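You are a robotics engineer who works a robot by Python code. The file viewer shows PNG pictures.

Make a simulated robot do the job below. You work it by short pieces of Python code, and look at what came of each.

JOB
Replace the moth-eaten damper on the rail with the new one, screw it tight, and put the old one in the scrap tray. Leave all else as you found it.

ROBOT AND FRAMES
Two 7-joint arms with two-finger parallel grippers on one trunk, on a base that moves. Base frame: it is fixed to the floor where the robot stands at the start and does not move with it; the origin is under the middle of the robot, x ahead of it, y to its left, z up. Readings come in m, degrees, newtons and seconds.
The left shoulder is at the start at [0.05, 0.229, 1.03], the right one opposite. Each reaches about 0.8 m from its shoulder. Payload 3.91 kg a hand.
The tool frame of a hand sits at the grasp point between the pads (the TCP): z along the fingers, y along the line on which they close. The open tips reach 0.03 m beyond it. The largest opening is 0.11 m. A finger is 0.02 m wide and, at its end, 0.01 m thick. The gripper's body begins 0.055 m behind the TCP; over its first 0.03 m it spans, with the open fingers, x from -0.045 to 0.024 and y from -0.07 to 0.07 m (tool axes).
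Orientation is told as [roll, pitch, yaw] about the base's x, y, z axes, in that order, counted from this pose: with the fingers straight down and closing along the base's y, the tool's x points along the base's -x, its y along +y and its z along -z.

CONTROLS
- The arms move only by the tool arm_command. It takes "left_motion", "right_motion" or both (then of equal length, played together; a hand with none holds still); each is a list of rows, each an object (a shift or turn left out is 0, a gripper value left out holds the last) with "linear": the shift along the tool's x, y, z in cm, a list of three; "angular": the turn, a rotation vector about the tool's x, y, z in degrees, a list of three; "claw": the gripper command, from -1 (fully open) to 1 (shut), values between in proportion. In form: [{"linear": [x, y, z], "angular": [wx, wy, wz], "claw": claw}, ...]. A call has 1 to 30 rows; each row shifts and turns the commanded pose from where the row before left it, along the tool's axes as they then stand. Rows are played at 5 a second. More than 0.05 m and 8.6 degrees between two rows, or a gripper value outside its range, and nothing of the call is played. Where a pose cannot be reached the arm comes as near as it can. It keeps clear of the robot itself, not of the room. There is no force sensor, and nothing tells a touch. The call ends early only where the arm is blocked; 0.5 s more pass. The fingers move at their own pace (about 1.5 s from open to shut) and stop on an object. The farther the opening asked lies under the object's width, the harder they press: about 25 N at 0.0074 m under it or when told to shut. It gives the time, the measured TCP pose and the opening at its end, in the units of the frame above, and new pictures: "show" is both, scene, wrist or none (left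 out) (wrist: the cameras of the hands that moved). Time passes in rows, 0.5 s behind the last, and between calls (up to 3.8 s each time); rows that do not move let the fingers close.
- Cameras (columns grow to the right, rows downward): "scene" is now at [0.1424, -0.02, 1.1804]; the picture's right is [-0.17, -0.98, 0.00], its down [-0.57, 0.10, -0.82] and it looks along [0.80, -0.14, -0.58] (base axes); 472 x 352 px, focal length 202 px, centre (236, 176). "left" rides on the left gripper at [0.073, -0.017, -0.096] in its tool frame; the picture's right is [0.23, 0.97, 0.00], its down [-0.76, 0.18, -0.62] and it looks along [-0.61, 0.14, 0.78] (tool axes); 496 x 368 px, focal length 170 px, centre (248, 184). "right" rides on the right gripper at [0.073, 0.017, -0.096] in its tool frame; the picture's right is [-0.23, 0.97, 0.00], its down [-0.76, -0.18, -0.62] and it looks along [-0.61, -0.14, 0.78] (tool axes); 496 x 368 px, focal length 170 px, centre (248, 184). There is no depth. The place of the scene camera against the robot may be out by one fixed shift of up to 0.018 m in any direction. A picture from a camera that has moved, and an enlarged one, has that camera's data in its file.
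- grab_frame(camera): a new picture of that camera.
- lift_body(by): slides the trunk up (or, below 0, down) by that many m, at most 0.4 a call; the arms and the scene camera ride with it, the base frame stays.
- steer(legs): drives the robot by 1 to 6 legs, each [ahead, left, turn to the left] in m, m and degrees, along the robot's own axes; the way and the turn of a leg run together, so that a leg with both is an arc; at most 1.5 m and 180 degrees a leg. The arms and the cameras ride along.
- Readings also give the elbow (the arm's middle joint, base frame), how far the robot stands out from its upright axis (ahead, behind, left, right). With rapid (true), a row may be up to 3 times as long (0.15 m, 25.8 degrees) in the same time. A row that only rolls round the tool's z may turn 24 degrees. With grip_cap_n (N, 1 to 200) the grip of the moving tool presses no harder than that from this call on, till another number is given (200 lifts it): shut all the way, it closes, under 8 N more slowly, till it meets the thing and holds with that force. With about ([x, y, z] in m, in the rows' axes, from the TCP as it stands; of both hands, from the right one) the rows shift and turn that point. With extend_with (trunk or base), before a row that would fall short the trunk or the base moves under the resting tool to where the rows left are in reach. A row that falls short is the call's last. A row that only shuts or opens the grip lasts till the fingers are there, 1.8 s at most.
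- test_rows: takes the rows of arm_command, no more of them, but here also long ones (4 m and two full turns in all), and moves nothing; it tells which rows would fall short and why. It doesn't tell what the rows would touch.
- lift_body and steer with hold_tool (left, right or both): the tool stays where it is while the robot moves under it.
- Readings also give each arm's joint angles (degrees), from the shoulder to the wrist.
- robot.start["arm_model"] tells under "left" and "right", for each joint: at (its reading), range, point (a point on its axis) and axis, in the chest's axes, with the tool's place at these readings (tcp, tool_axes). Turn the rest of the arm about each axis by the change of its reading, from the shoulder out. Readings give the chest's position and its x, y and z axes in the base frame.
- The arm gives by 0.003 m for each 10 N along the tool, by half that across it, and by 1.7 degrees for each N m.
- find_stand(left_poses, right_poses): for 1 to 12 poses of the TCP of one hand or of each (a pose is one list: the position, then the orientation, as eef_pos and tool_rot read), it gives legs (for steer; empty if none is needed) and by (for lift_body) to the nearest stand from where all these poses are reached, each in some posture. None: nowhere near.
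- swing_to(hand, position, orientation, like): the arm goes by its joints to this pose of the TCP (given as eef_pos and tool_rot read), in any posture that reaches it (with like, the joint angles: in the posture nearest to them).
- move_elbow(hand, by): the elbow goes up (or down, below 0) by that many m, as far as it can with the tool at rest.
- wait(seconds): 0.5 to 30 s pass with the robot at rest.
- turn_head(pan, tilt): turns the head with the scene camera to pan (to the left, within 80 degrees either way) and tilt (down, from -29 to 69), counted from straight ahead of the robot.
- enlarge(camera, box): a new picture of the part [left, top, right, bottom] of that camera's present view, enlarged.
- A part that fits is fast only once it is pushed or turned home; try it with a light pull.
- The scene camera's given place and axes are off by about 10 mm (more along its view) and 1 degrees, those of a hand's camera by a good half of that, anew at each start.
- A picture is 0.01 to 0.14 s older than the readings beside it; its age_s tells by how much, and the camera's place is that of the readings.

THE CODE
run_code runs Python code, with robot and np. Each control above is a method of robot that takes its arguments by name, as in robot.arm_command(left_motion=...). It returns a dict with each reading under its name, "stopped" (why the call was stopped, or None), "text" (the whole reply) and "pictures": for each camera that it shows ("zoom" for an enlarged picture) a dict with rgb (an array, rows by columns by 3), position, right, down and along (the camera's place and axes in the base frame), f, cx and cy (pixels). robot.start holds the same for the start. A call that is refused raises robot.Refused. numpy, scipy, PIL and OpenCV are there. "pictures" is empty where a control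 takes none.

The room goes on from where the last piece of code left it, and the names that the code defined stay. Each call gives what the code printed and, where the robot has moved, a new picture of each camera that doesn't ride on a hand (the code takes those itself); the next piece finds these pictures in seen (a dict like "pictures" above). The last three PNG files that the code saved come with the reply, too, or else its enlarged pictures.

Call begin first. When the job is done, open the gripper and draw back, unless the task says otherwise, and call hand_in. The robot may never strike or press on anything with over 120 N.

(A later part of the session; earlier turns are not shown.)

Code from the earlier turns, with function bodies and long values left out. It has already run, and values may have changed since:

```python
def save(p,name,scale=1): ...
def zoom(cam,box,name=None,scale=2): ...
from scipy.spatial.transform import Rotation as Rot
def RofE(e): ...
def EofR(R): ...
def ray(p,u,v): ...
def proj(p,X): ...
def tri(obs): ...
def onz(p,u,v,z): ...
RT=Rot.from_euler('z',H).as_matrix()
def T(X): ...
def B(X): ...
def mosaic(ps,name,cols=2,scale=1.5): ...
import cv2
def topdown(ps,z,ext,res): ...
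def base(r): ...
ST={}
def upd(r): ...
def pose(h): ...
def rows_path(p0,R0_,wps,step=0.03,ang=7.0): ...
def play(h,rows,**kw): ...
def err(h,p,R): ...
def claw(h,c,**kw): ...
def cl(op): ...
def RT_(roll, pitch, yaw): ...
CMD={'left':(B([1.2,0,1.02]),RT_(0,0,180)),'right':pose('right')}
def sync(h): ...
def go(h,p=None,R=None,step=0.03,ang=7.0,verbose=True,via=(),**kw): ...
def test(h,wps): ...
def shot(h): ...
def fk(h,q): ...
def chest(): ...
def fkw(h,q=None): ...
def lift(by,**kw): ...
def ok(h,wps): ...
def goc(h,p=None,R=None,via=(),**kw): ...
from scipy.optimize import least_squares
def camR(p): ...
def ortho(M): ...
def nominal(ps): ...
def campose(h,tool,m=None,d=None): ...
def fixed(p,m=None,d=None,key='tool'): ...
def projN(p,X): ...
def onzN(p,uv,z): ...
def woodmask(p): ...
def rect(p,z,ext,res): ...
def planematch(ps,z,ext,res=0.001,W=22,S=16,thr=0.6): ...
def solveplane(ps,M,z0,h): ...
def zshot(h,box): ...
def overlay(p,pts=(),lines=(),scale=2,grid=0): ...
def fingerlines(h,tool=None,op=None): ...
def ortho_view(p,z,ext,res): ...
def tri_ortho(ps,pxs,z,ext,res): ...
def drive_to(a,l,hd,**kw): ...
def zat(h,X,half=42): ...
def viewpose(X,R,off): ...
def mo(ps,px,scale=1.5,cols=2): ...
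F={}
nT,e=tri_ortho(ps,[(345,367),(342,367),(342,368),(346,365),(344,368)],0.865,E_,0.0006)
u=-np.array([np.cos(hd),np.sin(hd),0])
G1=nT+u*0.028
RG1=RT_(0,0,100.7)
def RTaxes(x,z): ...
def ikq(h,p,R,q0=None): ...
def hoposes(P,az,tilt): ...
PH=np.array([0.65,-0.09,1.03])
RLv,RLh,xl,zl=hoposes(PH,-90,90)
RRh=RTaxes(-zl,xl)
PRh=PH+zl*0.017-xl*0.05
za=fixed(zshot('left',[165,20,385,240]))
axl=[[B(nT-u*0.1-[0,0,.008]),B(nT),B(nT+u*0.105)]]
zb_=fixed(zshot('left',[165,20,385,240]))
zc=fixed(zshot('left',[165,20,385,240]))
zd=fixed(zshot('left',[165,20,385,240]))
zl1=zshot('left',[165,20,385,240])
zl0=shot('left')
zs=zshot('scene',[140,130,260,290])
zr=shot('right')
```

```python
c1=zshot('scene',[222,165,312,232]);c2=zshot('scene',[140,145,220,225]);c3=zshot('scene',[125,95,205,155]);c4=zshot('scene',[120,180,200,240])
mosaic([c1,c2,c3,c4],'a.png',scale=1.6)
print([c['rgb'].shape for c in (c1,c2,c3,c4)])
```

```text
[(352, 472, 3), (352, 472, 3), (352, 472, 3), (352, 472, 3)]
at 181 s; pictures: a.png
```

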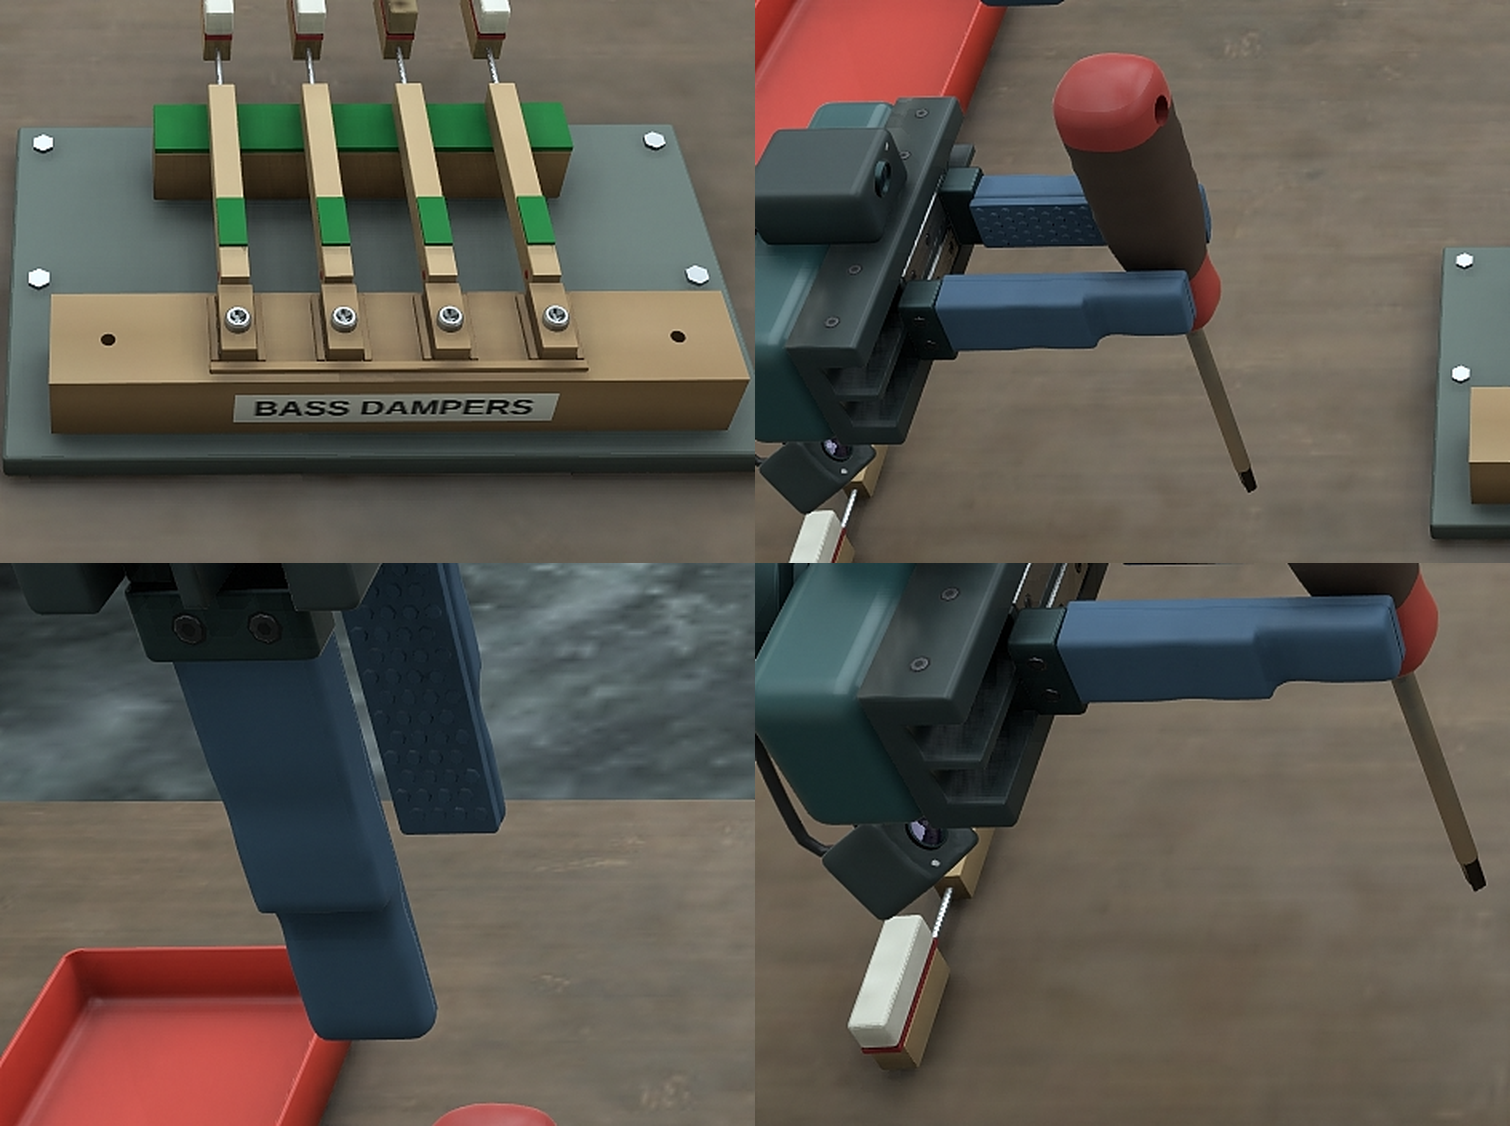

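```python
SC=np.zeros(6)
def fixS(p,m=None):
    if m is None:m=SC
    R=ortho(camR(p));o=np.array(p['position'])+R@m[:3];R=R@Rot.from_rotvec(m[3:]).as_matrix()
    q=dict(p);q.update(position=o,right=R[:,0],down=R[:,1],along=R[:,2]);return q
def tl(h,v,cmd=False):
    p,R=CMD[h] if cmd else pose(h);return p+R@np.array(v)
def px(q,k,scale=1.6,w=472,h=352,cols=2): return np.array([(q[0]-(k%cols)*int(w*scale))/scale,(q[1]-(k//cols)*int(h*scale))/scale])
for k_ in('s1','s2','s3','s4'): F[k_][2]=0.9056
OB=[(c1,px(q,0),B(F[n])) for n,q in dict(s1=(237,316),s2=(343,316),s3=(450,315),s4=(556,314),hL=(108,339),hR=(678,336),rail_frontR=(749,378),rail_backR=(728,290)).items()]
OB+=[(c3,px((402,834),2),tl('right',(0.0097,0.0305,0.0297))),(c3,px((495,834),2),tl('right',(-0.0097,0.0305,0.0297))),(c4,px((1394,597),3),tl('left',(-0.0097,-0.015,0.0297)))]
def fS(m): return np.concatenate([np.concatenate([(proj(fixS(p,m),X)-q)/p['f']*np.linalg.norm(X-p['position'])/0.0007 for p,q,X in OB]),m[:3]/0.02,m[3:]/0.02])
s=least_squares(fS,SC,x_scale=0.001);SC=s.x;print(SC[:3]*1000,np.degrees(SC[3:]),np.round(s.fun[:-6]*0.7,1))
def onplane(p,q,P0,n):
    o,d=ray(p,*q);return o+d*((P0-o)@n)/(d@n)
lp,lR=pose('left')
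pts=[lR.T@(onplane(fixS(c4),px(q,3),lp,lR[:,1])-lp) for q in[(1481,888),(1469,857),(1406,682)]]
pts.append(lR.T@(onplane(fixS(c2),px((1108,72),1),lp,lR[:,1])-lp))
print(np.array(pts)*1000)
d=pts[1]-pts[2];print(np.degrees(np.arctan2(d[2],d[0])));d=pts[0]-pts[3];print(np.degrees(np.arctan2(d[2],d[0])))
```

```text
[20.1592 -3.6842 33.2436] [-0.2189  0.7597  0.6533] [ 0.5  0.   0.9 -0.2  0.7 -0.   0.4  0.3  0.2 -0.4  0.9  0.  -0.1  0.3 -2.7  0.5 -1.1  0.3 -0.4 -0.1  0.8 -0.8]
[[131.6038   0.      27.8217]
 [116.1553  -0.      26.5479]
 [ 39.342   -0.      21.4143]
 [-75.9799  -0.      15.4304]]
3.823507266478829
3.4161101139992187
at 181 s; pictures: none, as the robot has not moved
```

```python
lp,lR=CMD['left'];lpm,_=pose('left')
lp=(lp+lpm)/2
sl=np.radians(3.6);axd=lR@np.array([np.cos(sl),0,np.sin(sl)])
PRg=lp+lR@np.array([-0.046,0,0.0148])
RRg=RTaxes([0,1,0],T(axd))
goc('right',PRg-axd*0.08,RRg)
goc('right',PRg,RRg,step=0.012)
c2=zshot('scene',[140,135,220,225]);zr=zshot('right',[160,60,340,230])
rl=[[tl('right',(0,0,-0.04)),tl('right',(0,0,0.175))]]
mosaic([overlay(fixS(c2),lines=rl+fingerlines('right'),scale=1.6),overlay(fixed(zr),lines=rl,scale=1.5)],'a.png',scale=1)
```

```text
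right at T [ 0.6495 -0.1017  1.1561] err mm [0.7 0.7 0.4] deg [-0.2 -0.1 -0.3] q [105.3, -9.4, -94.6, 58.8, -74.8, 95.1, -22.7]
right at T [ 0.6499 -0.1058  1.0775] err mm [ 0.3 -0.2 -0.8] deg [-0.2  0.  -0.3] q [98.0, -7.8, -99.4, 63.0, -79.4, 87.6, -20.8]
at 184 s; pictures: scene, a.png
```

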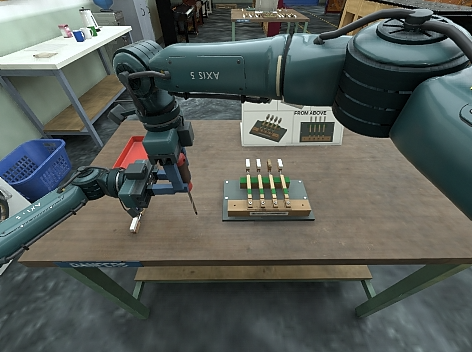

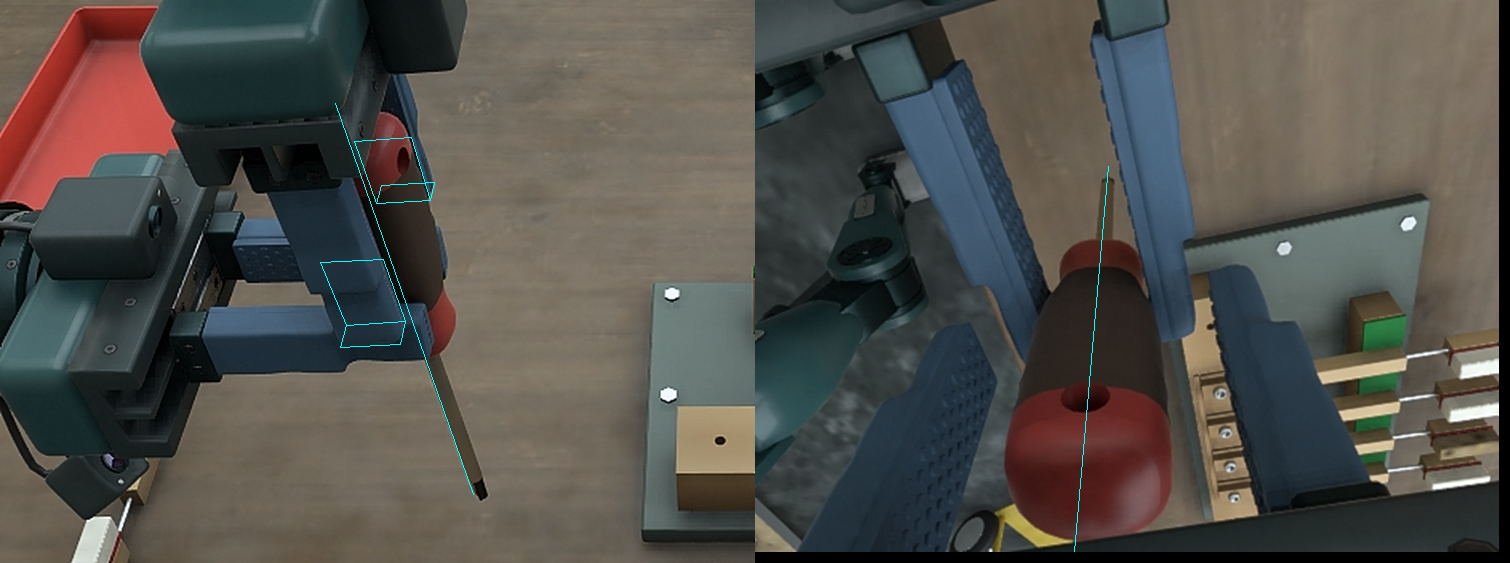

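```python
PRg=PRg+B([0,-0.0022,0])
goc('right',PRg,RRg)
c2=zshot('scene',[150,160,230,220]);zr=zat('right',tl('right',(0,0,0.1)),42)
rl=[[tl('right',(0,0,-0.04)),tl('right',(0,0,0.177))]]
ring=lambda z_,r_:[tl('right',(r_*np.cos(t),r_*np.sin(t),z_)) for t in np.linspace(0,2*np.pi,25)]
mosaic([overlay(fixS(c2),lines=rl+fingerlines('right'),scale=1.6),overlay(fixed(zr),lines=rl+[ring(0.162,0.003),ring(0.067,0.0142)],scale=1.5)],'a.png',scale=1)
```

```text
right at T [ 0.6486 -0.1084  1.0777] err mm [ 1.6  0.1 -1. ] deg [-0.2 -0.1 -0.3] q [98.0, -7.5, -99.4, 63.5, -79.4, 87.6, -20.7]
at 184 s; pictures: scene, a.png
```

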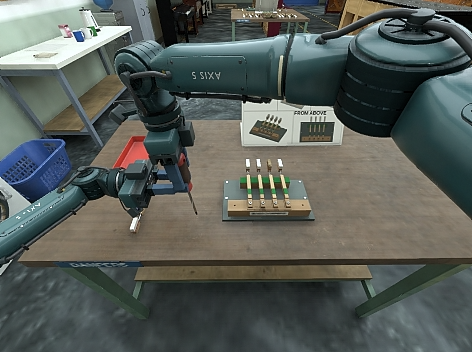

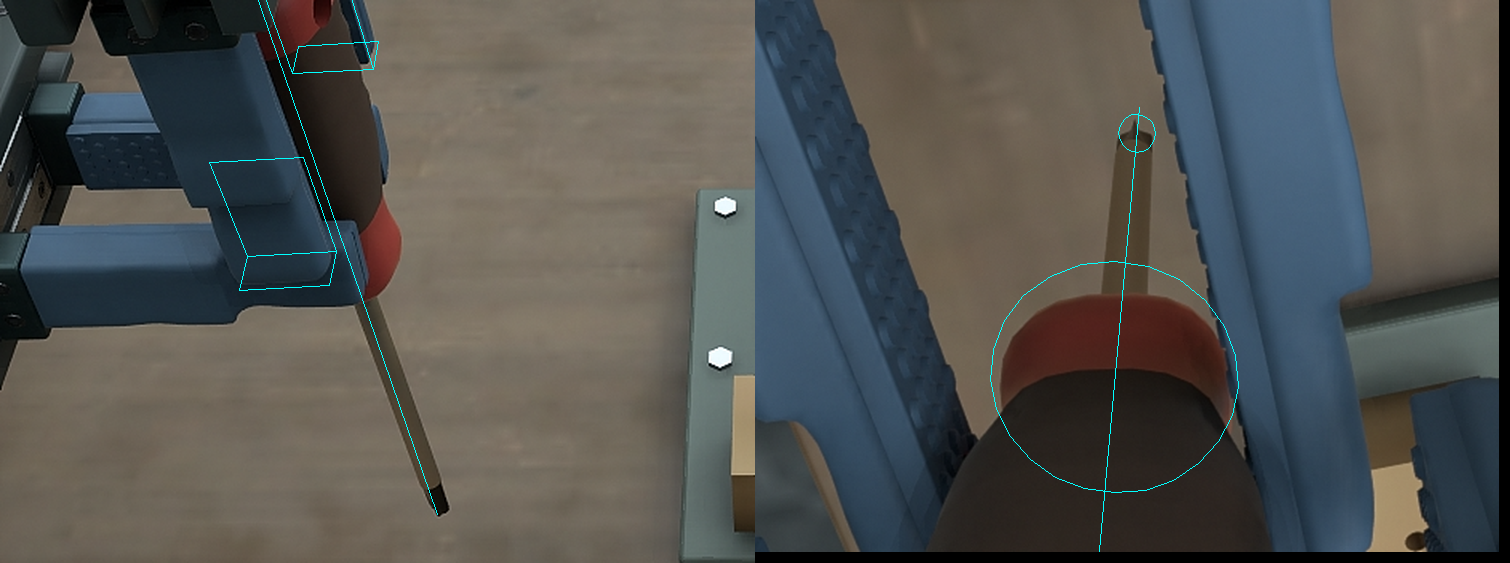

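```python
PRg=PRg+B([0,-0.001,0])
goc('right',PRg,RRg)
claw('right',1)
HO=dict(left=CMD['left'],right=CMD['right'])
z0=zshot('right',[200,50,320,140])
assert 0.025<ST['right_opening']<0.04
claw('left',cl(0.06))
z1=zshot('right',[200,50,320,140])
goc('left',B(PH+[0,0.08,0.0]),RLh,step=0.015)
z2=zshot('right',[200,50,320,140]);c2=zshot('scene',[150,160,230,220])
rl=[[tl('right',(0,0,-0.04)),tl('right',(0,0,0.177))]]
mosaic([z0,z1,overlay(fixed(z2),lines=rl,scale=1),overlay(fixS(c2),lines=rl+fingerlines('right'),scale=1)],'a.png',scale=1.5);print(ST['right_opening'])
```

```text
right at T [ 0.6502 -0.1091  1.0782] err mm [ 0.  -0.1 -1.5] deg [-0.2  0.  -0.3] q [98.1, -7.3, -99.3, 63.4, -79.4, 87.7, -20.9]
right opening 0.0333
left opening 0.0599
left at T [ 0.6489 -0.0106  1.0314] err mm [ 1.1  0.6 -1.4] deg [ 0.2 -0.   0. ] q [33.6, 47.5, -42.1, 77.4, -31.2, 73.4, 82.6]
0.0332
at 188 s; pictures: scene, a.png
```

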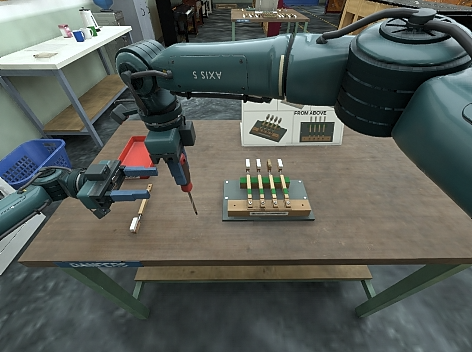

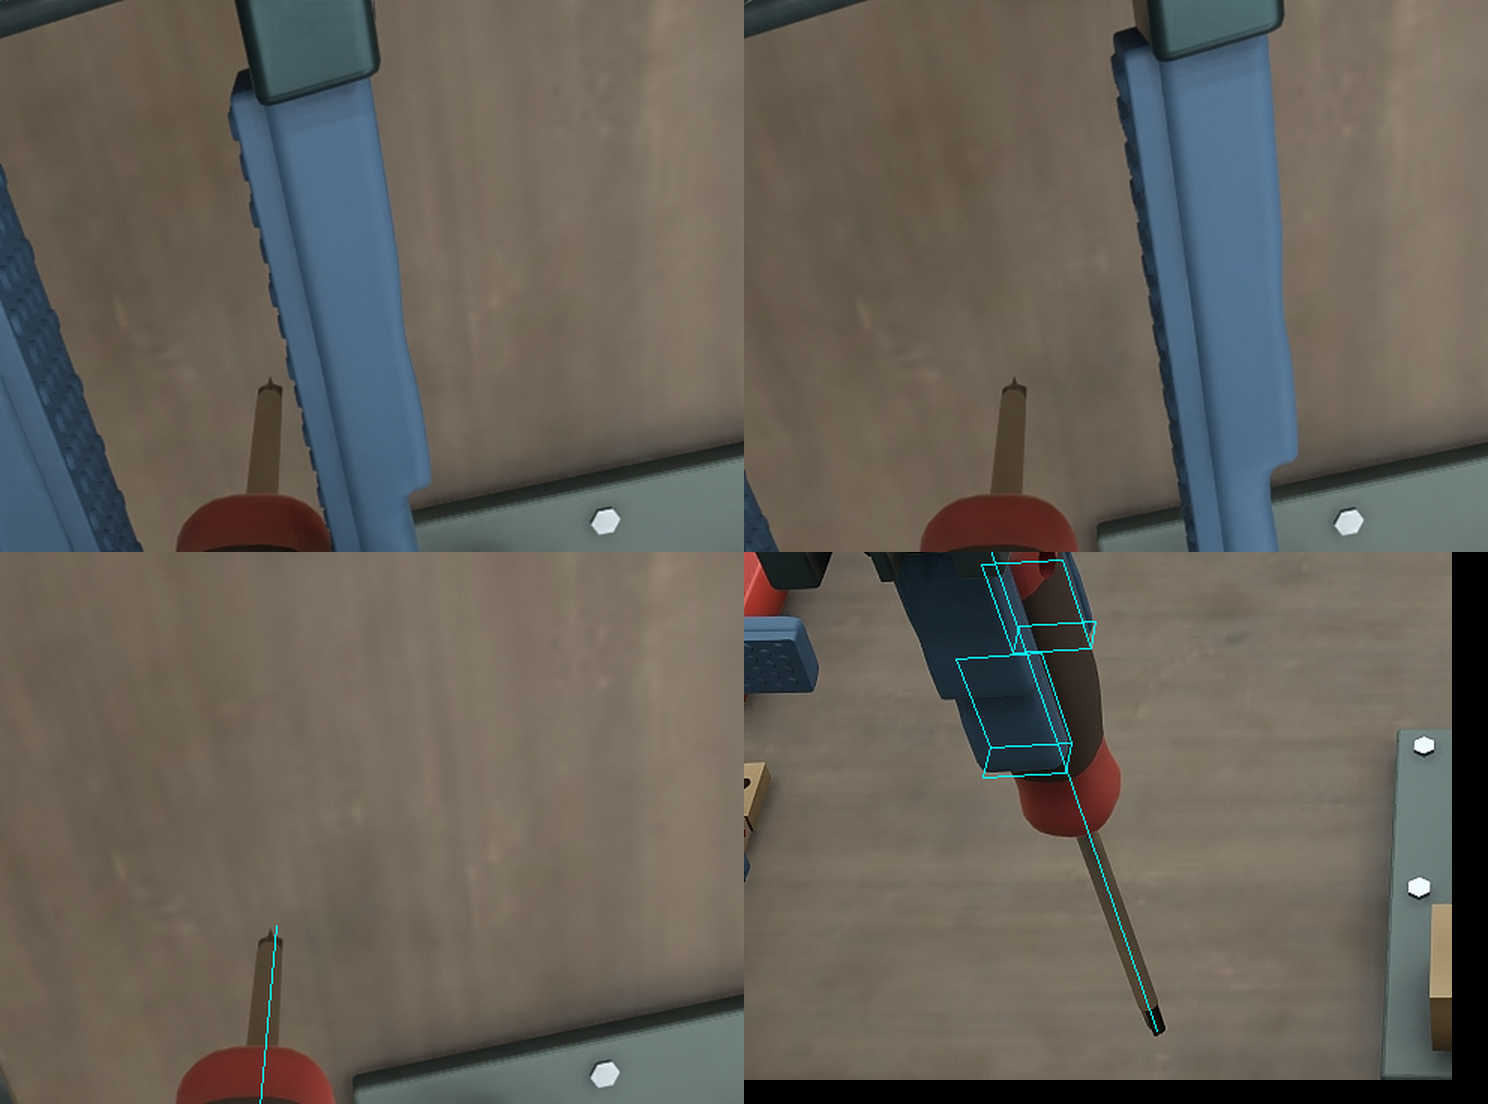

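```python
TIP=np.array([0.0,0.0,0.178])
def drv(tipT,yaw): 
    R=RT_(0,0,yaw);return B(tipT)-R@TIP,R
S3=F['s3'].copy()
goc('right',*drv([0.66,-0.13,0.96],-90.8))
goc('right',*drv(S3+[0,0,0.055],-90.8))
def obspose(X,tilt=55,off=(0.029,-0.02,0.085),az=-90):
    _,R,_,_=hoposes(X,az,tilt);return B(X)-R@np.array(off),R
claw('left',-1)
PO,RO=obspose(S3);print(T(PO))
goc('left',PO+B([0,0.08,0.04]),RO)
goc('left',PO,RO,step=0.02)
goc('right',*drv(S3+[0,0,0.02],-90.8))
a=shot('left');b=zat('left',B(S3+[0,0,0.012]),42);c=zat('scene',B(S3+[0,0,0.012]),39);d=zat('right',B(S3),42)
mk=[B(S3),tl('right',TIP)]
mosaic([a,overlay(fixed(b),mk,scale=1),overlay(fixS(c),mk,scale=1),overlay(fixed(d),mk,scale=1)],'a.png',scale=1.5)
```

```text
right at T [ 0.662  -0.1306  1.1401] err mm [-2.   0.6 -2.1] deg [ 0.1  0.2 -0.3] q [103.0, -2.2, -94.7, 65.4, -76.2, 90.9, -22.6]
right at T [ 0.6823 -0.3397  1.1393] err mm [ 0.6 -0.1 -0.7] deg [ 0.1  0.2 -0.3] q [103.7, 30.9, -96.3, 85.9, -78.5, 91.7, -35.2]
left opening 0.1102
[ 0.7028 -0.2869  0.9781]
left at T [ 0.703  -0.2079  1.0196] err mm [-0.1  1.  -1.5] deg [-0.1  0.2  0.1] q [63.6, 27.4, -71.3, 78.1, -69.9, 53.5, 121.9]
left at T [ 0.7001 -0.287   0.9783] err mm [ 2.7  0.1 -0.2] deg [-0.   0.1  0.1] q [62.0, 14.5, -74.8, 67.8, -73.4, 47.9, 121.6]
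right at T [ 0.6821 -0.3393  1.1032] err mm [ 0.7 -0.5  0.4] deg [ 0.2  0.2 -0.3] q [100.7, 31.2, -98.7, 87.5, -81.0, 87.4, -34.3]
at 197 s; pictures: scene, a.png
```

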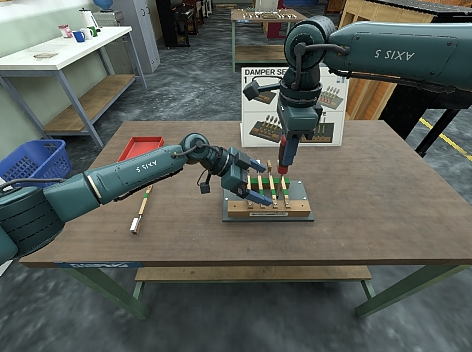

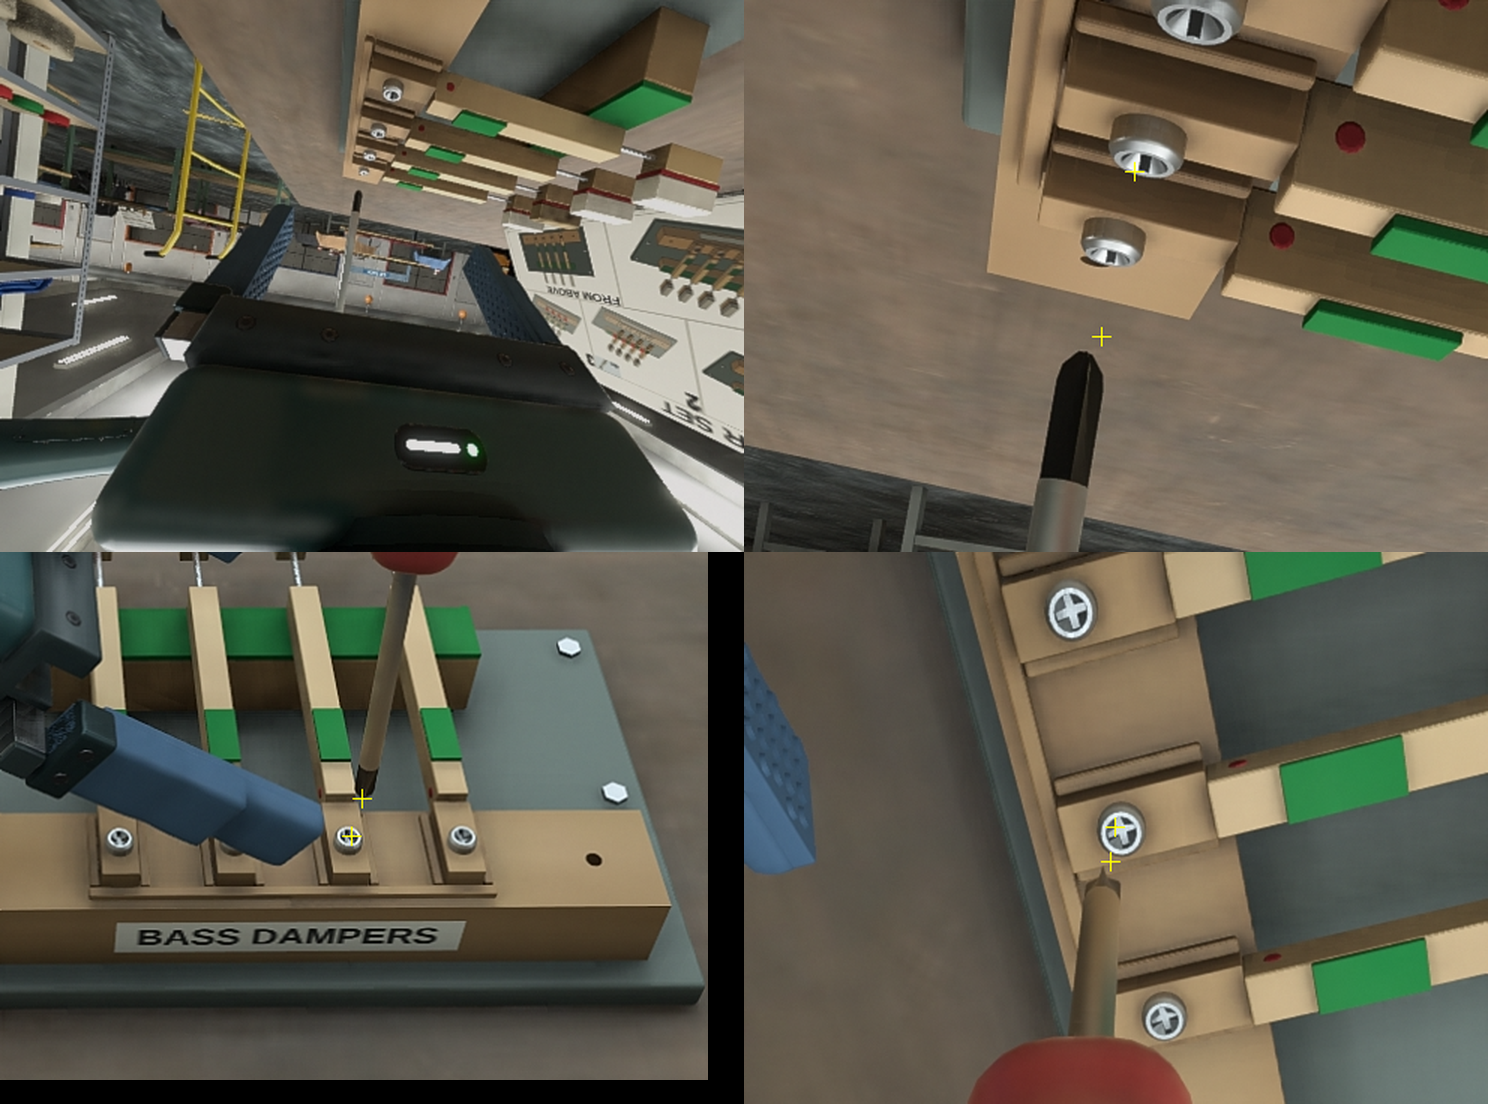

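```python
PO=PO+B([0,0.010,0.002]);goc('left',PO,RO)
def planeview(p,C,ex,ey,W=40,Hh=40,res=0.1,grid=True,oy=0):
    xs=(np.arange(int(W/res))+0.5)*res-W/2;ys=Hh/2-(np.arange(int(Hh/res))+0.5)*res+oy
    X=np.array(C)+xs[None,:,None]*np.array(ex)/1000+ys[:,None,None]*np.array(ey)/1000
    uv,zz=projN(p,X@RT.T)
    im=cv2.remap(np.asarray(p['rgb']).astype(np.uint8),(uv[...,0]-.5).astype(np.float32),(uv[...,1]-.5).astype(np.float32),cv2.INTER_CUBIC)
    im=(255*(im/255.)**0.8).astype(np.uint8)
    if grid:
        cx=int(W/2/res);cy=int((Hh/2+oy)/res)
        for k in range(-60,61):
            L=9 if k%5==0 else 4;x=cx+int(round(k/res));y=cy-int(round(k/res))
            col=(255,0,0) if k==0 else (255,255,0)
            if k==0:L=25
            if 0<=x<im.shape[1]: im[:L,x]=col;im[-L:,x]=col
            if 0<=y<im.shape[0]: im[y,:L]=col;im[y,-L:]=col
    return im
def fx(p): return fixS(p) if p['cam']=='scene' else fixed(p)
def anchor(p,ref): # reuse a fixed camera pose (camera has not moved)
    q=dict(p);q.update({k:ref[k] for k in('position','right','down','along')});return q
LREF=fixed(shot('left'));SREF=fixS(shot('scene'))
def boxat(ref,X,half,W_,H_):
    u_,v_=proj(ref,B(X));hh=half*H_/W_;return [u_-half,v_-hh,u_+half,v_+hh]
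def LZ(X=None,half=42): return anchor(zshot('left',boxat(LREF,S3+[0,0,.006] if X is None else X,half,496,368)),LREF)
def SZ(X=None,half=39): return anchor(zshot('scene',boxat(SREF,S3+[0,0,.006] if X is None else X,half,472,352)),SREF)
def pair(C=None,W=30,Hh=44,oy=12):
    if C is None:C=S3
    l=LZ(C+[0,0,oy/1000]);s=SZ(C+[0,0,oy/1000]);return planeview(l,C,[-1,0,0],[0,0,1],W,Hh,oy=oy),planeview(s,C,[0,-1,0],[0,0,1],W,Hh,oy=oy)
ims=[];RD=[]
for yw in (-0.8,-90.8,-180.8,-270.8):
    goc('right',*drv(S3+[0,0,0.010],yw),ang=15); ims.append(pair());RD.append(pose('right'))
mosaic([i[0] for i in ims]+[i[1] for i in ims],'a.png',cols=4,scale=1.25)
```

```text
left at T [ 0.7003 -0.278   0.981 ] err mm [ 2.6  1.2 -0.9] deg [ 0.   0.2 -0.1] q [61.7, 16.1, -74.5, 68.9, -73.1, 48.1, 121.2]
right at T [ 0.6822 -0.3404  1.0952] err mm [ 0.6  0.5 -1.6] deg [-0.   0.1 -0.2] q [98.2, 31.7, -96.1, 87.5, -83.0, 88.5, -124.3]
right at T [ 0.684  -0.3397  1.0938] err mm [-1.1 -0.2 -0.2] deg [ 0.3 -0.1 -0.4] q [98.9, 31.2, -98.2, 87.0, -82.1, 87.1, -34.7]
right at T [ 0.6835 -0.3388  1.0956] err mm [-0.7 -1.1 -2. ] deg [-0.1 -0.  -0.1] q [102.9, 30.8, -103.5, 87.3, -78.5, 83.7, 54.9]
right at T [ 0.6826 -0.3404  1.094 ] err mm [ 0.2  0.6 -0.4] deg [ 0.2 -0.2  0. ] q [106.7, 29.9, -108.9, 87.1, -74.6, 80.8, 144.0]
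at 204 s; pictures: scene, a.png
```

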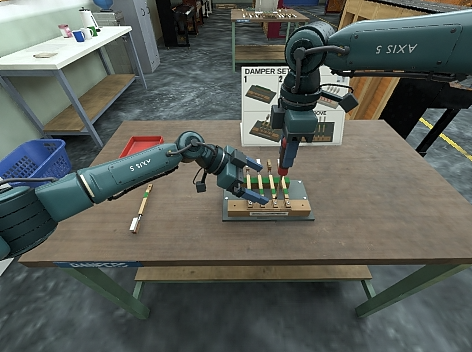

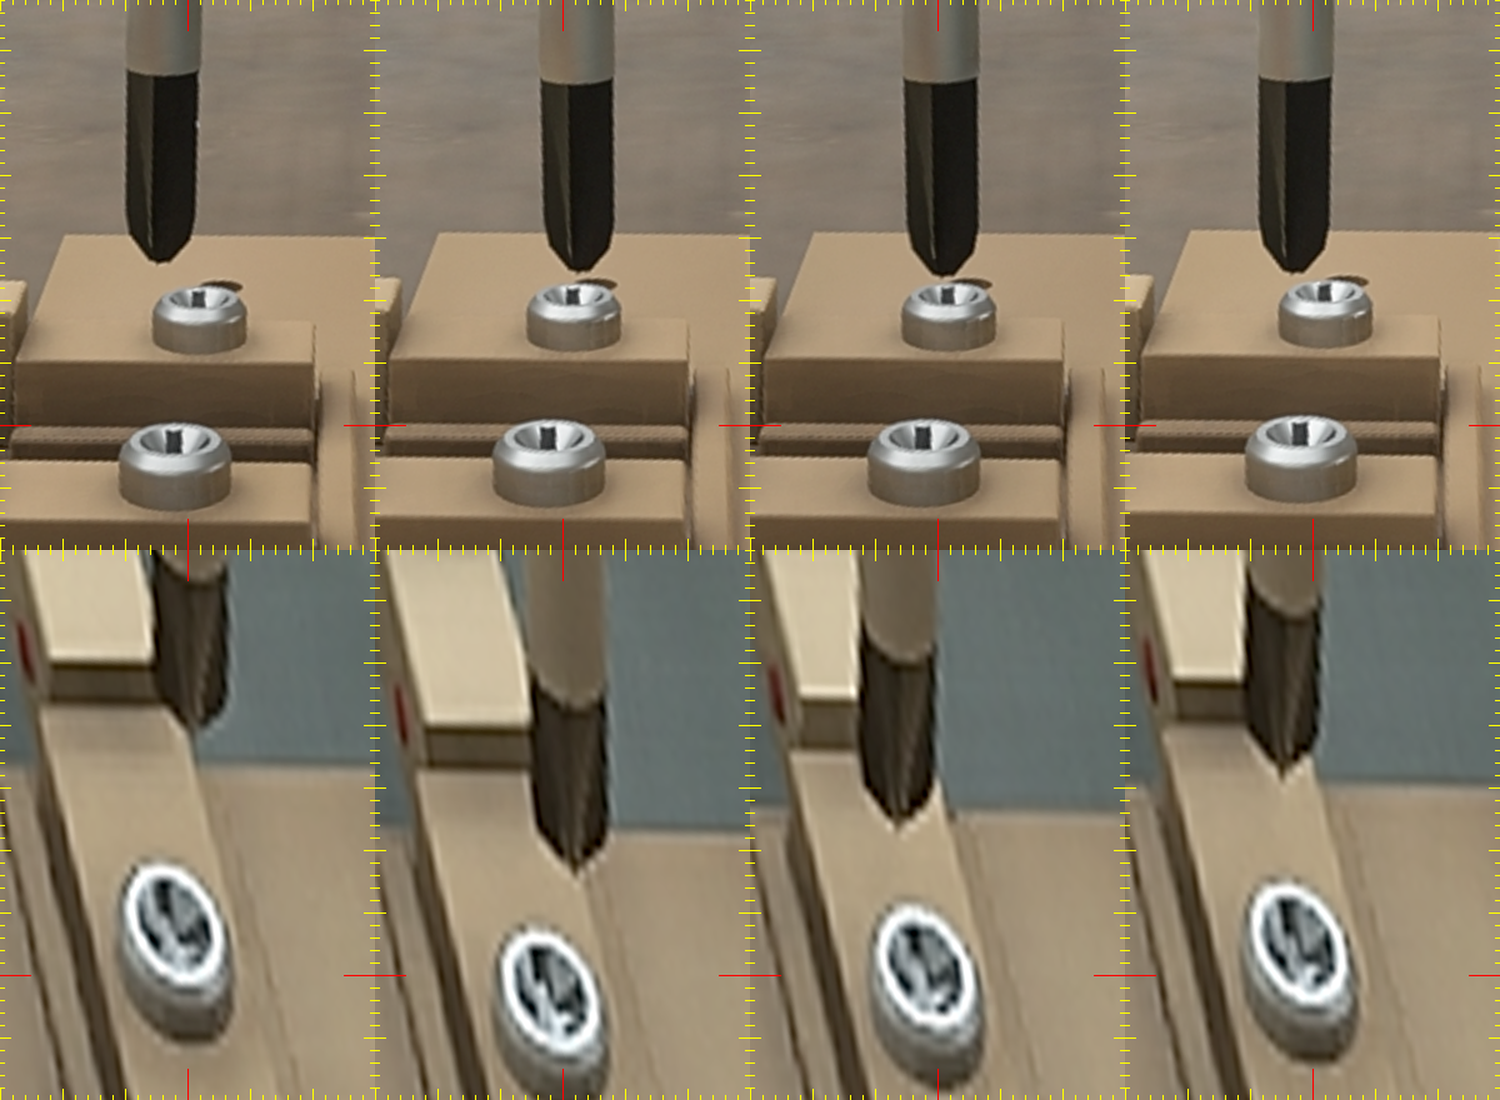

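```python
TIP=np.array([-0.0012,-0.002,0.175])
def axisR(v):
    v=np.array(v,float);v/=np.linalg.norm(v);w=np.cross([0,0,1],v);n=np.linalg.norm(w)
    return Rot.from_rotvec(w/n*np.arcsin(n)).as_matrix() if n>0 else np.eye(3)
RA=axisR([-0.0008,-0.0016,0.175])
def drv(tipT,yaw):
    R=RT_(0,0,yaw)@RA.T;return B(tipT)-R@TIP,R
DS=dict(tip=S3+[0,0,0.013],yaw=-270.8)
def dmove(tip=None,yaw=None,step=0.004,ang=7.5,verbose=False):
    t0,y0=DS['tip'],DS['yaw'];t1=t0 if tip is None else np.array(tip,float);y1=y0 if yaw is None else yaw
    n=int(max(1,np.ceil(np.linalg.norm(t1-t0)/step),np.ceil(abs(y1-y0)/ang)))
    w=[drv(t0+(t1-t0)*k/n,y0+(y1-y0)*k/n) for k in range(1,n+1)]
    r=go('right',*w[-1],via=w[:-1],ang=8.5,step=0.045,verbose=verbose);DS.update(tip=t1,yaw=y1)
    return r
def SZ(X=None,half=39):
    X=S3+[0,0,.006] if X is None else X
    return fixS(zshot('scene',boxat(fixS(shot('scene')),X,half,472,352)))
C3=S3+[0.00055,0,0]
dmove(C3+[0,0,0.006],verbose=True);ims=[pair()]
dmove(C3+[0,0,0.001],verbose=True);ims.append(pair())
def show(ims,name='a.png',scale=1.25): mosaic([i[0] for i in ims]+[i[1] for i in ims],name,cols=len(ims),scale=scale)
show(ims,scale=1.4)
l=LZ(S3+[0,0,.008]);im=(255*(np.asarray(l['rgb'])/255.)**0.45).astype(np.uint8);mosaic([im[::-1,::-1],zat('right',B(S3),42)],'b.png',scale=1.5)
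```

```text
right at T [ 0.683  -0.3403  1.0868] err mm [-0.   0.  -0.2] deg [-0.4 -0.  -0.4] q [106.0, 29.9, -109.2, 87.1, -75.2, 80.2, 143.9]
right at T [ 0.6826 -0.3403  1.0825] err mm [ 0.4  0.1 -0.9] deg [-0.3  0.1 -0.4] q [105.5, 29.7, -109.3, 87.2, -75.5, 79.7, 144.1]
at 206 s; pictures: scene, a.png, b.png
```

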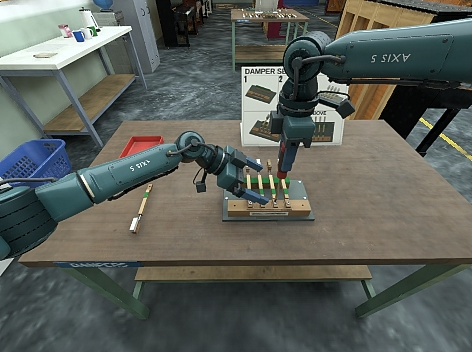

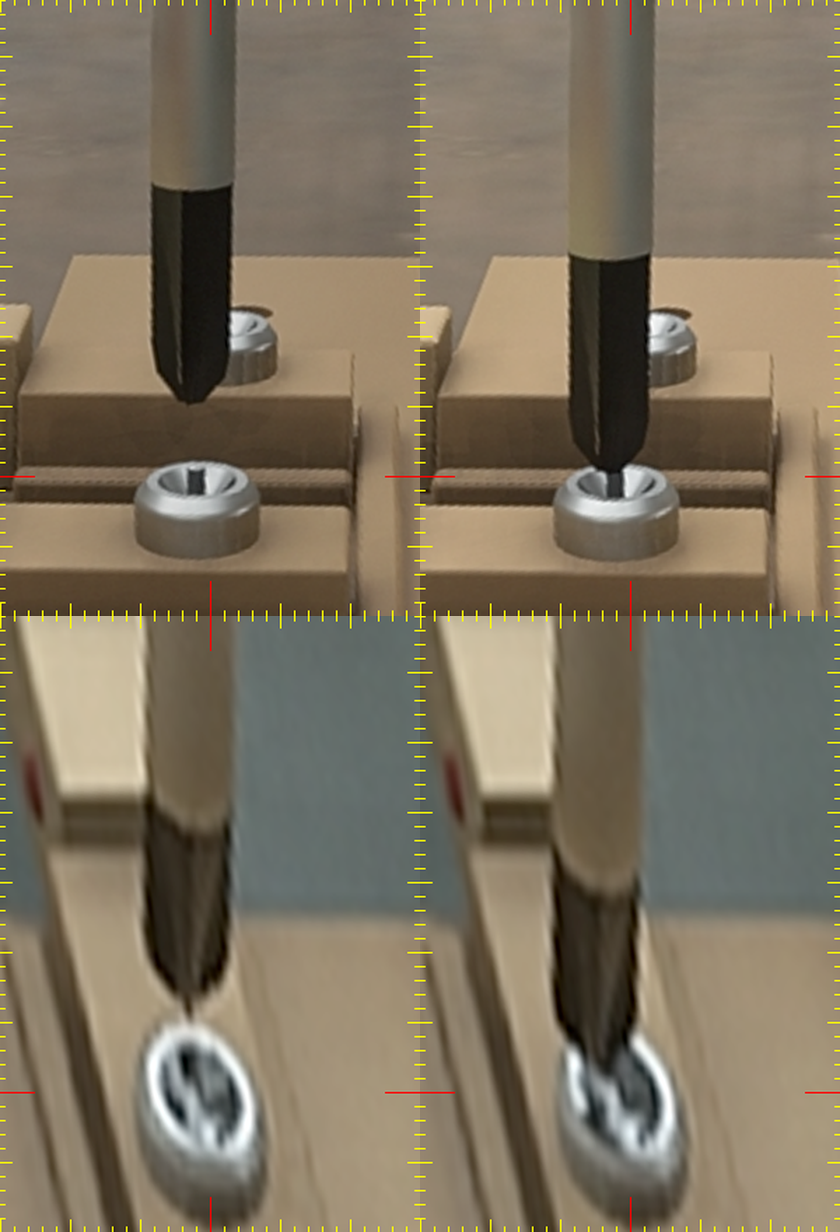

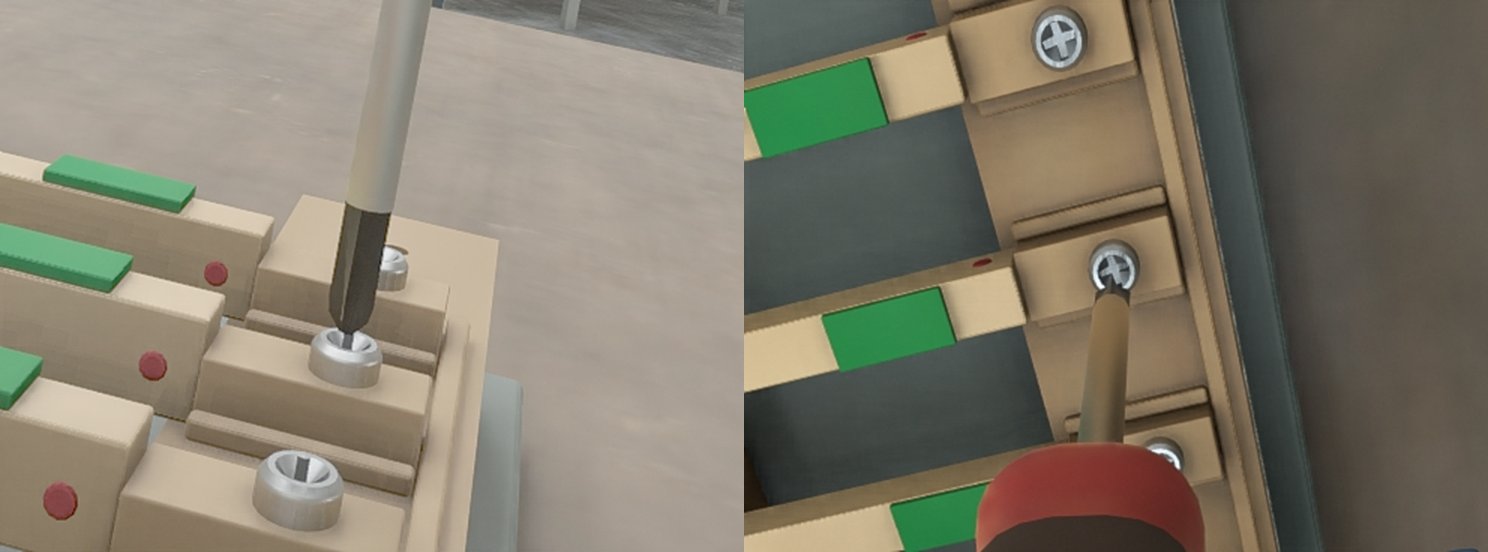

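```python
ims=[]
dmove(C3+[0,0.03,0.05],step=0.01)
for yw in (-285.8,-270.8,-255.8,-240.8,-225.8,-210.8):
    dmove(yaw=yw);Cc=DS['tip']
    l=LZ(Cc+[0,0,.008]);im=planeview(l,Cc,[-1,0,0],[0,0,1],12,24,res=0.05,oy=8)
    ims.append(np.clip(255*(im/140.)**0.8,0,255).astype(np.uint8))
mosaic(ims,'a.png',cols=6,scale=1)
```

```text
at 212 s; pictures: scene, a.png
```

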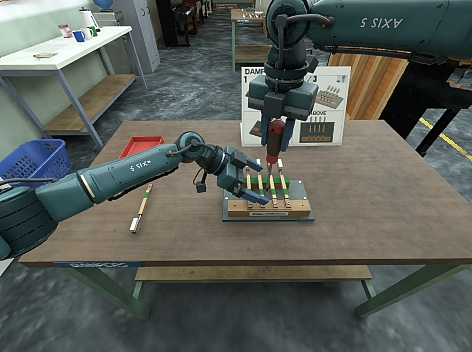

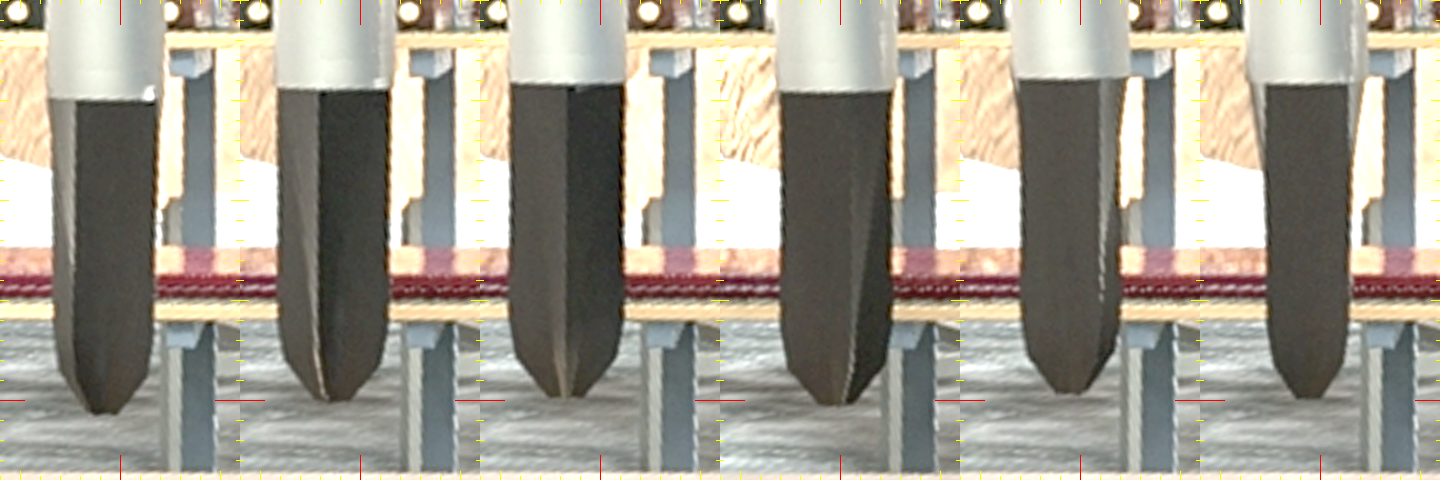

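```python
v=T(LREF['position'])-DS['tip'];hdg=np.degrees(np.arctan2(v[1],v[0]));print(T(LREF['position']),hdg)
YOFF=(-255.8-hdg)%90; Y0=-0.8+YOFF-270;print(YOFF,Y0)
C3=S3+[0.0001,-0.0008,0]
dmove(C3+[0,0,0.02],Y0,step=0.01)
ims=[]
for dz in (0.001,-0.002,-0.004,-0.0055):
    dmove(C3+[0,0,dz],step=0.003,verbose=True);ims.append(pair())
show(ims)
```

```text
[ 0.6741 -0.1477  0.9772] 93.27952169198807
10.920478308011923 -259.8795216919881
right at T [ 0.6827 -0.3404  1.0829] err mm [-0.1 -0.7 -1.3] deg [ 0.   0.  -0.2] q [105.0, 29.8, -108.4, 87.0, -76.1, 80.8, 133.4]
right at T [ 0.6829 -0.3408  1.0803] err mm [-0.3 -0.3 -1.7] deg [ 0.   0.  -0.1] q [104.6, 29.8, -108.5, 87.0, -76.3, 80.5, 133.5]
right at T [ 0.6841 -0.3403  1.0772] err mm [-1.5 -0.9 -0.6] deg [ 0.2  0.2 -0.2] q [104.5, 29.8, -108.6, 87.0, -76.5, 80.3, 133.5]
right at T [ 0.6842 -0.3402  1.0771] err mm [-1.6 -0.9 -2. ] deg [ 0.2  0.2 -0.2] q [104.5, 29.7, -108.6, 87.0, -76.5, 80.3, 133.4]
at 217 s; pictures: scene, a.png
```

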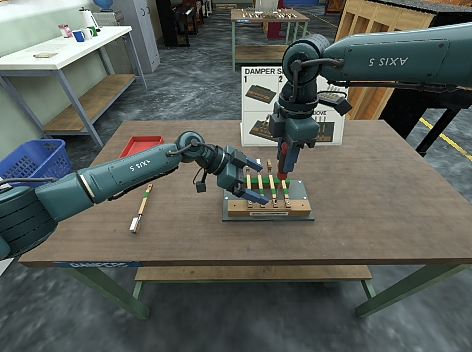

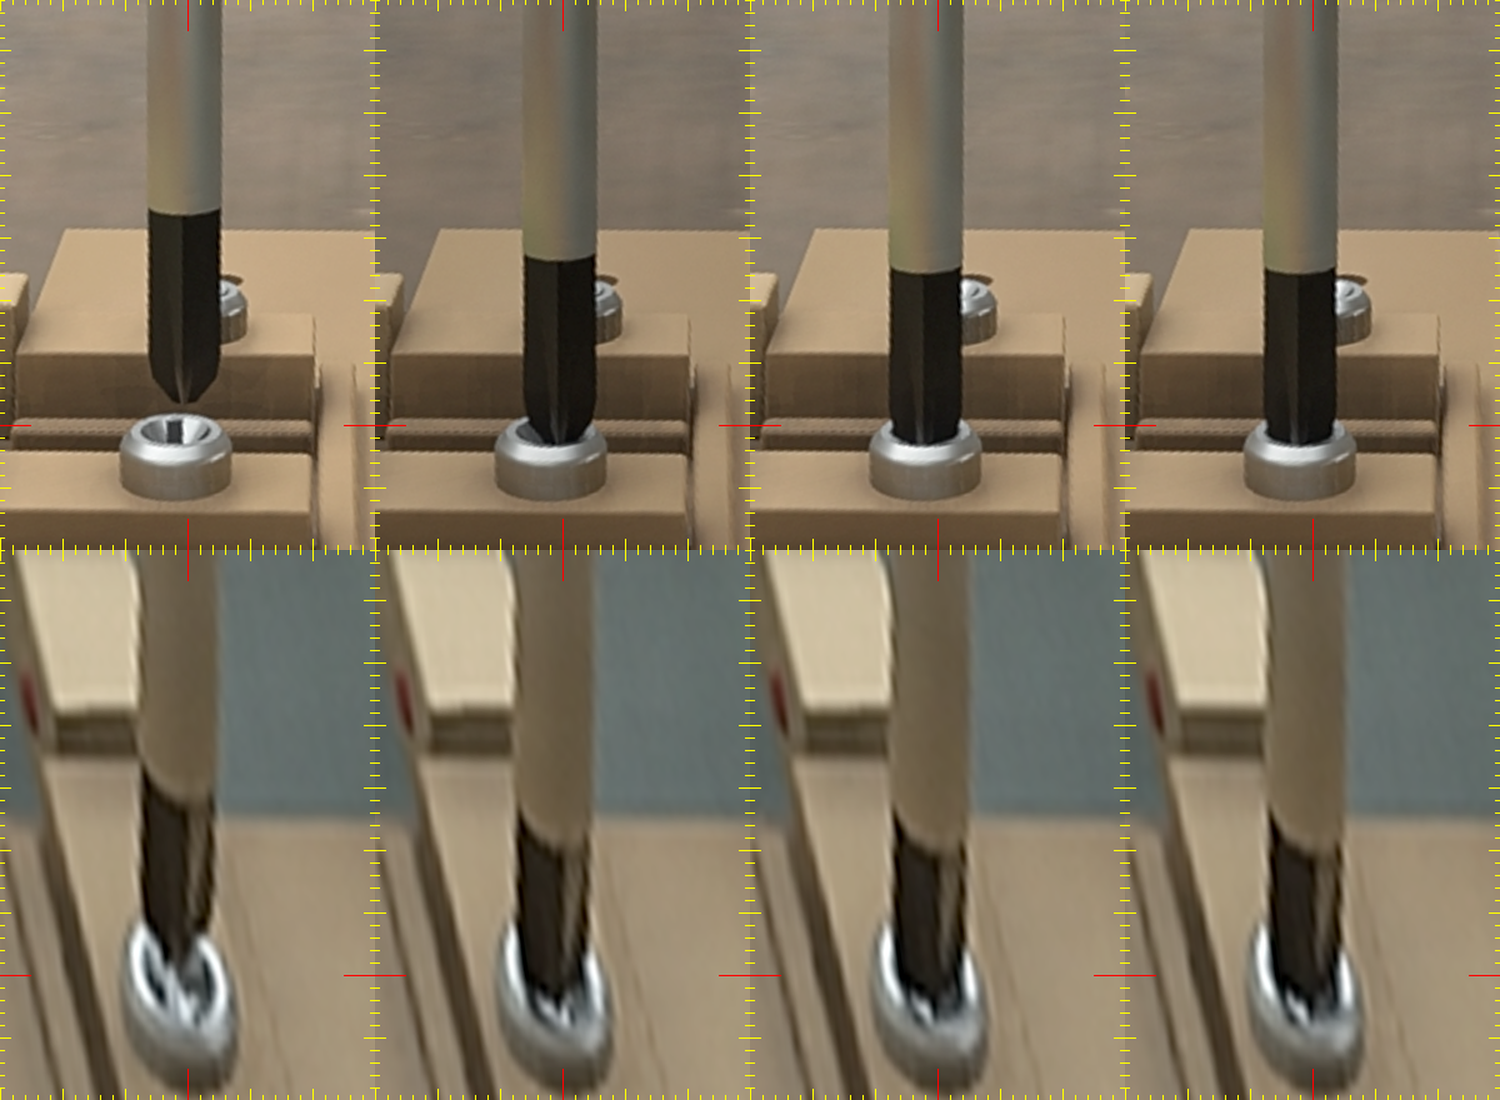

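```python
C3=S3+[0.0006,-0.0006,0]
GR0=zshot('right',[215,85,305,152])
dmove(C3+[0,0,-0.006],verbose=True);ims=[pair()]
dmove(yaw=Y0+30,ang=4,verbose=True);ims.append(pair())
dmove(yaw=Y0+60,ang=4,verbose=True);ims.append(pair())
dmove(C3+[0,0,0.008],verbose=True);ims.append(pair())
show(ims)
GR1=zshot('right',[215,85,305,152])
mosaic([GR0,GR1],'b.png',scale=1.5);print(ST['right_opening'])
```

```text
right at T [ 0.6843 -0.3402  1.0771] err mm [-1.2 -0.7 -2.5] deg [ 0.2  0.2 -0.2] q [104.5, 29.7, -108.6, 86.9, -76.5, 80.3, 133.4]
right at T [ 0.6828 -0.3405  1.0775] err mm [ 0.6 -0.5 -2.9] deg [ 0.1  0.3 -0.2] q [103.0, 30.1, -106.5, 87.3, -78.5, 81.5, 104.2]
right at T [ 0.683  -0.3406  1.0776] err mm [ 0.7 -0.4 -3. ] deg [-0.   0.2  0.2] q [101.6, 30.6, -104.4, 87.5, -80.1, 82.5, 74.8]
right at T [ 0.6846 -0.3412  1.0894] err mm [-0.9  0.3 -0.8] deg [ 0.2 -0.1 -0.2] q [102.7, 30.4, -103.6, 86.9, -78.9, 84.2, 74.0]
0.0332
at 223 s; pictures: scene, a.png, b.png
```

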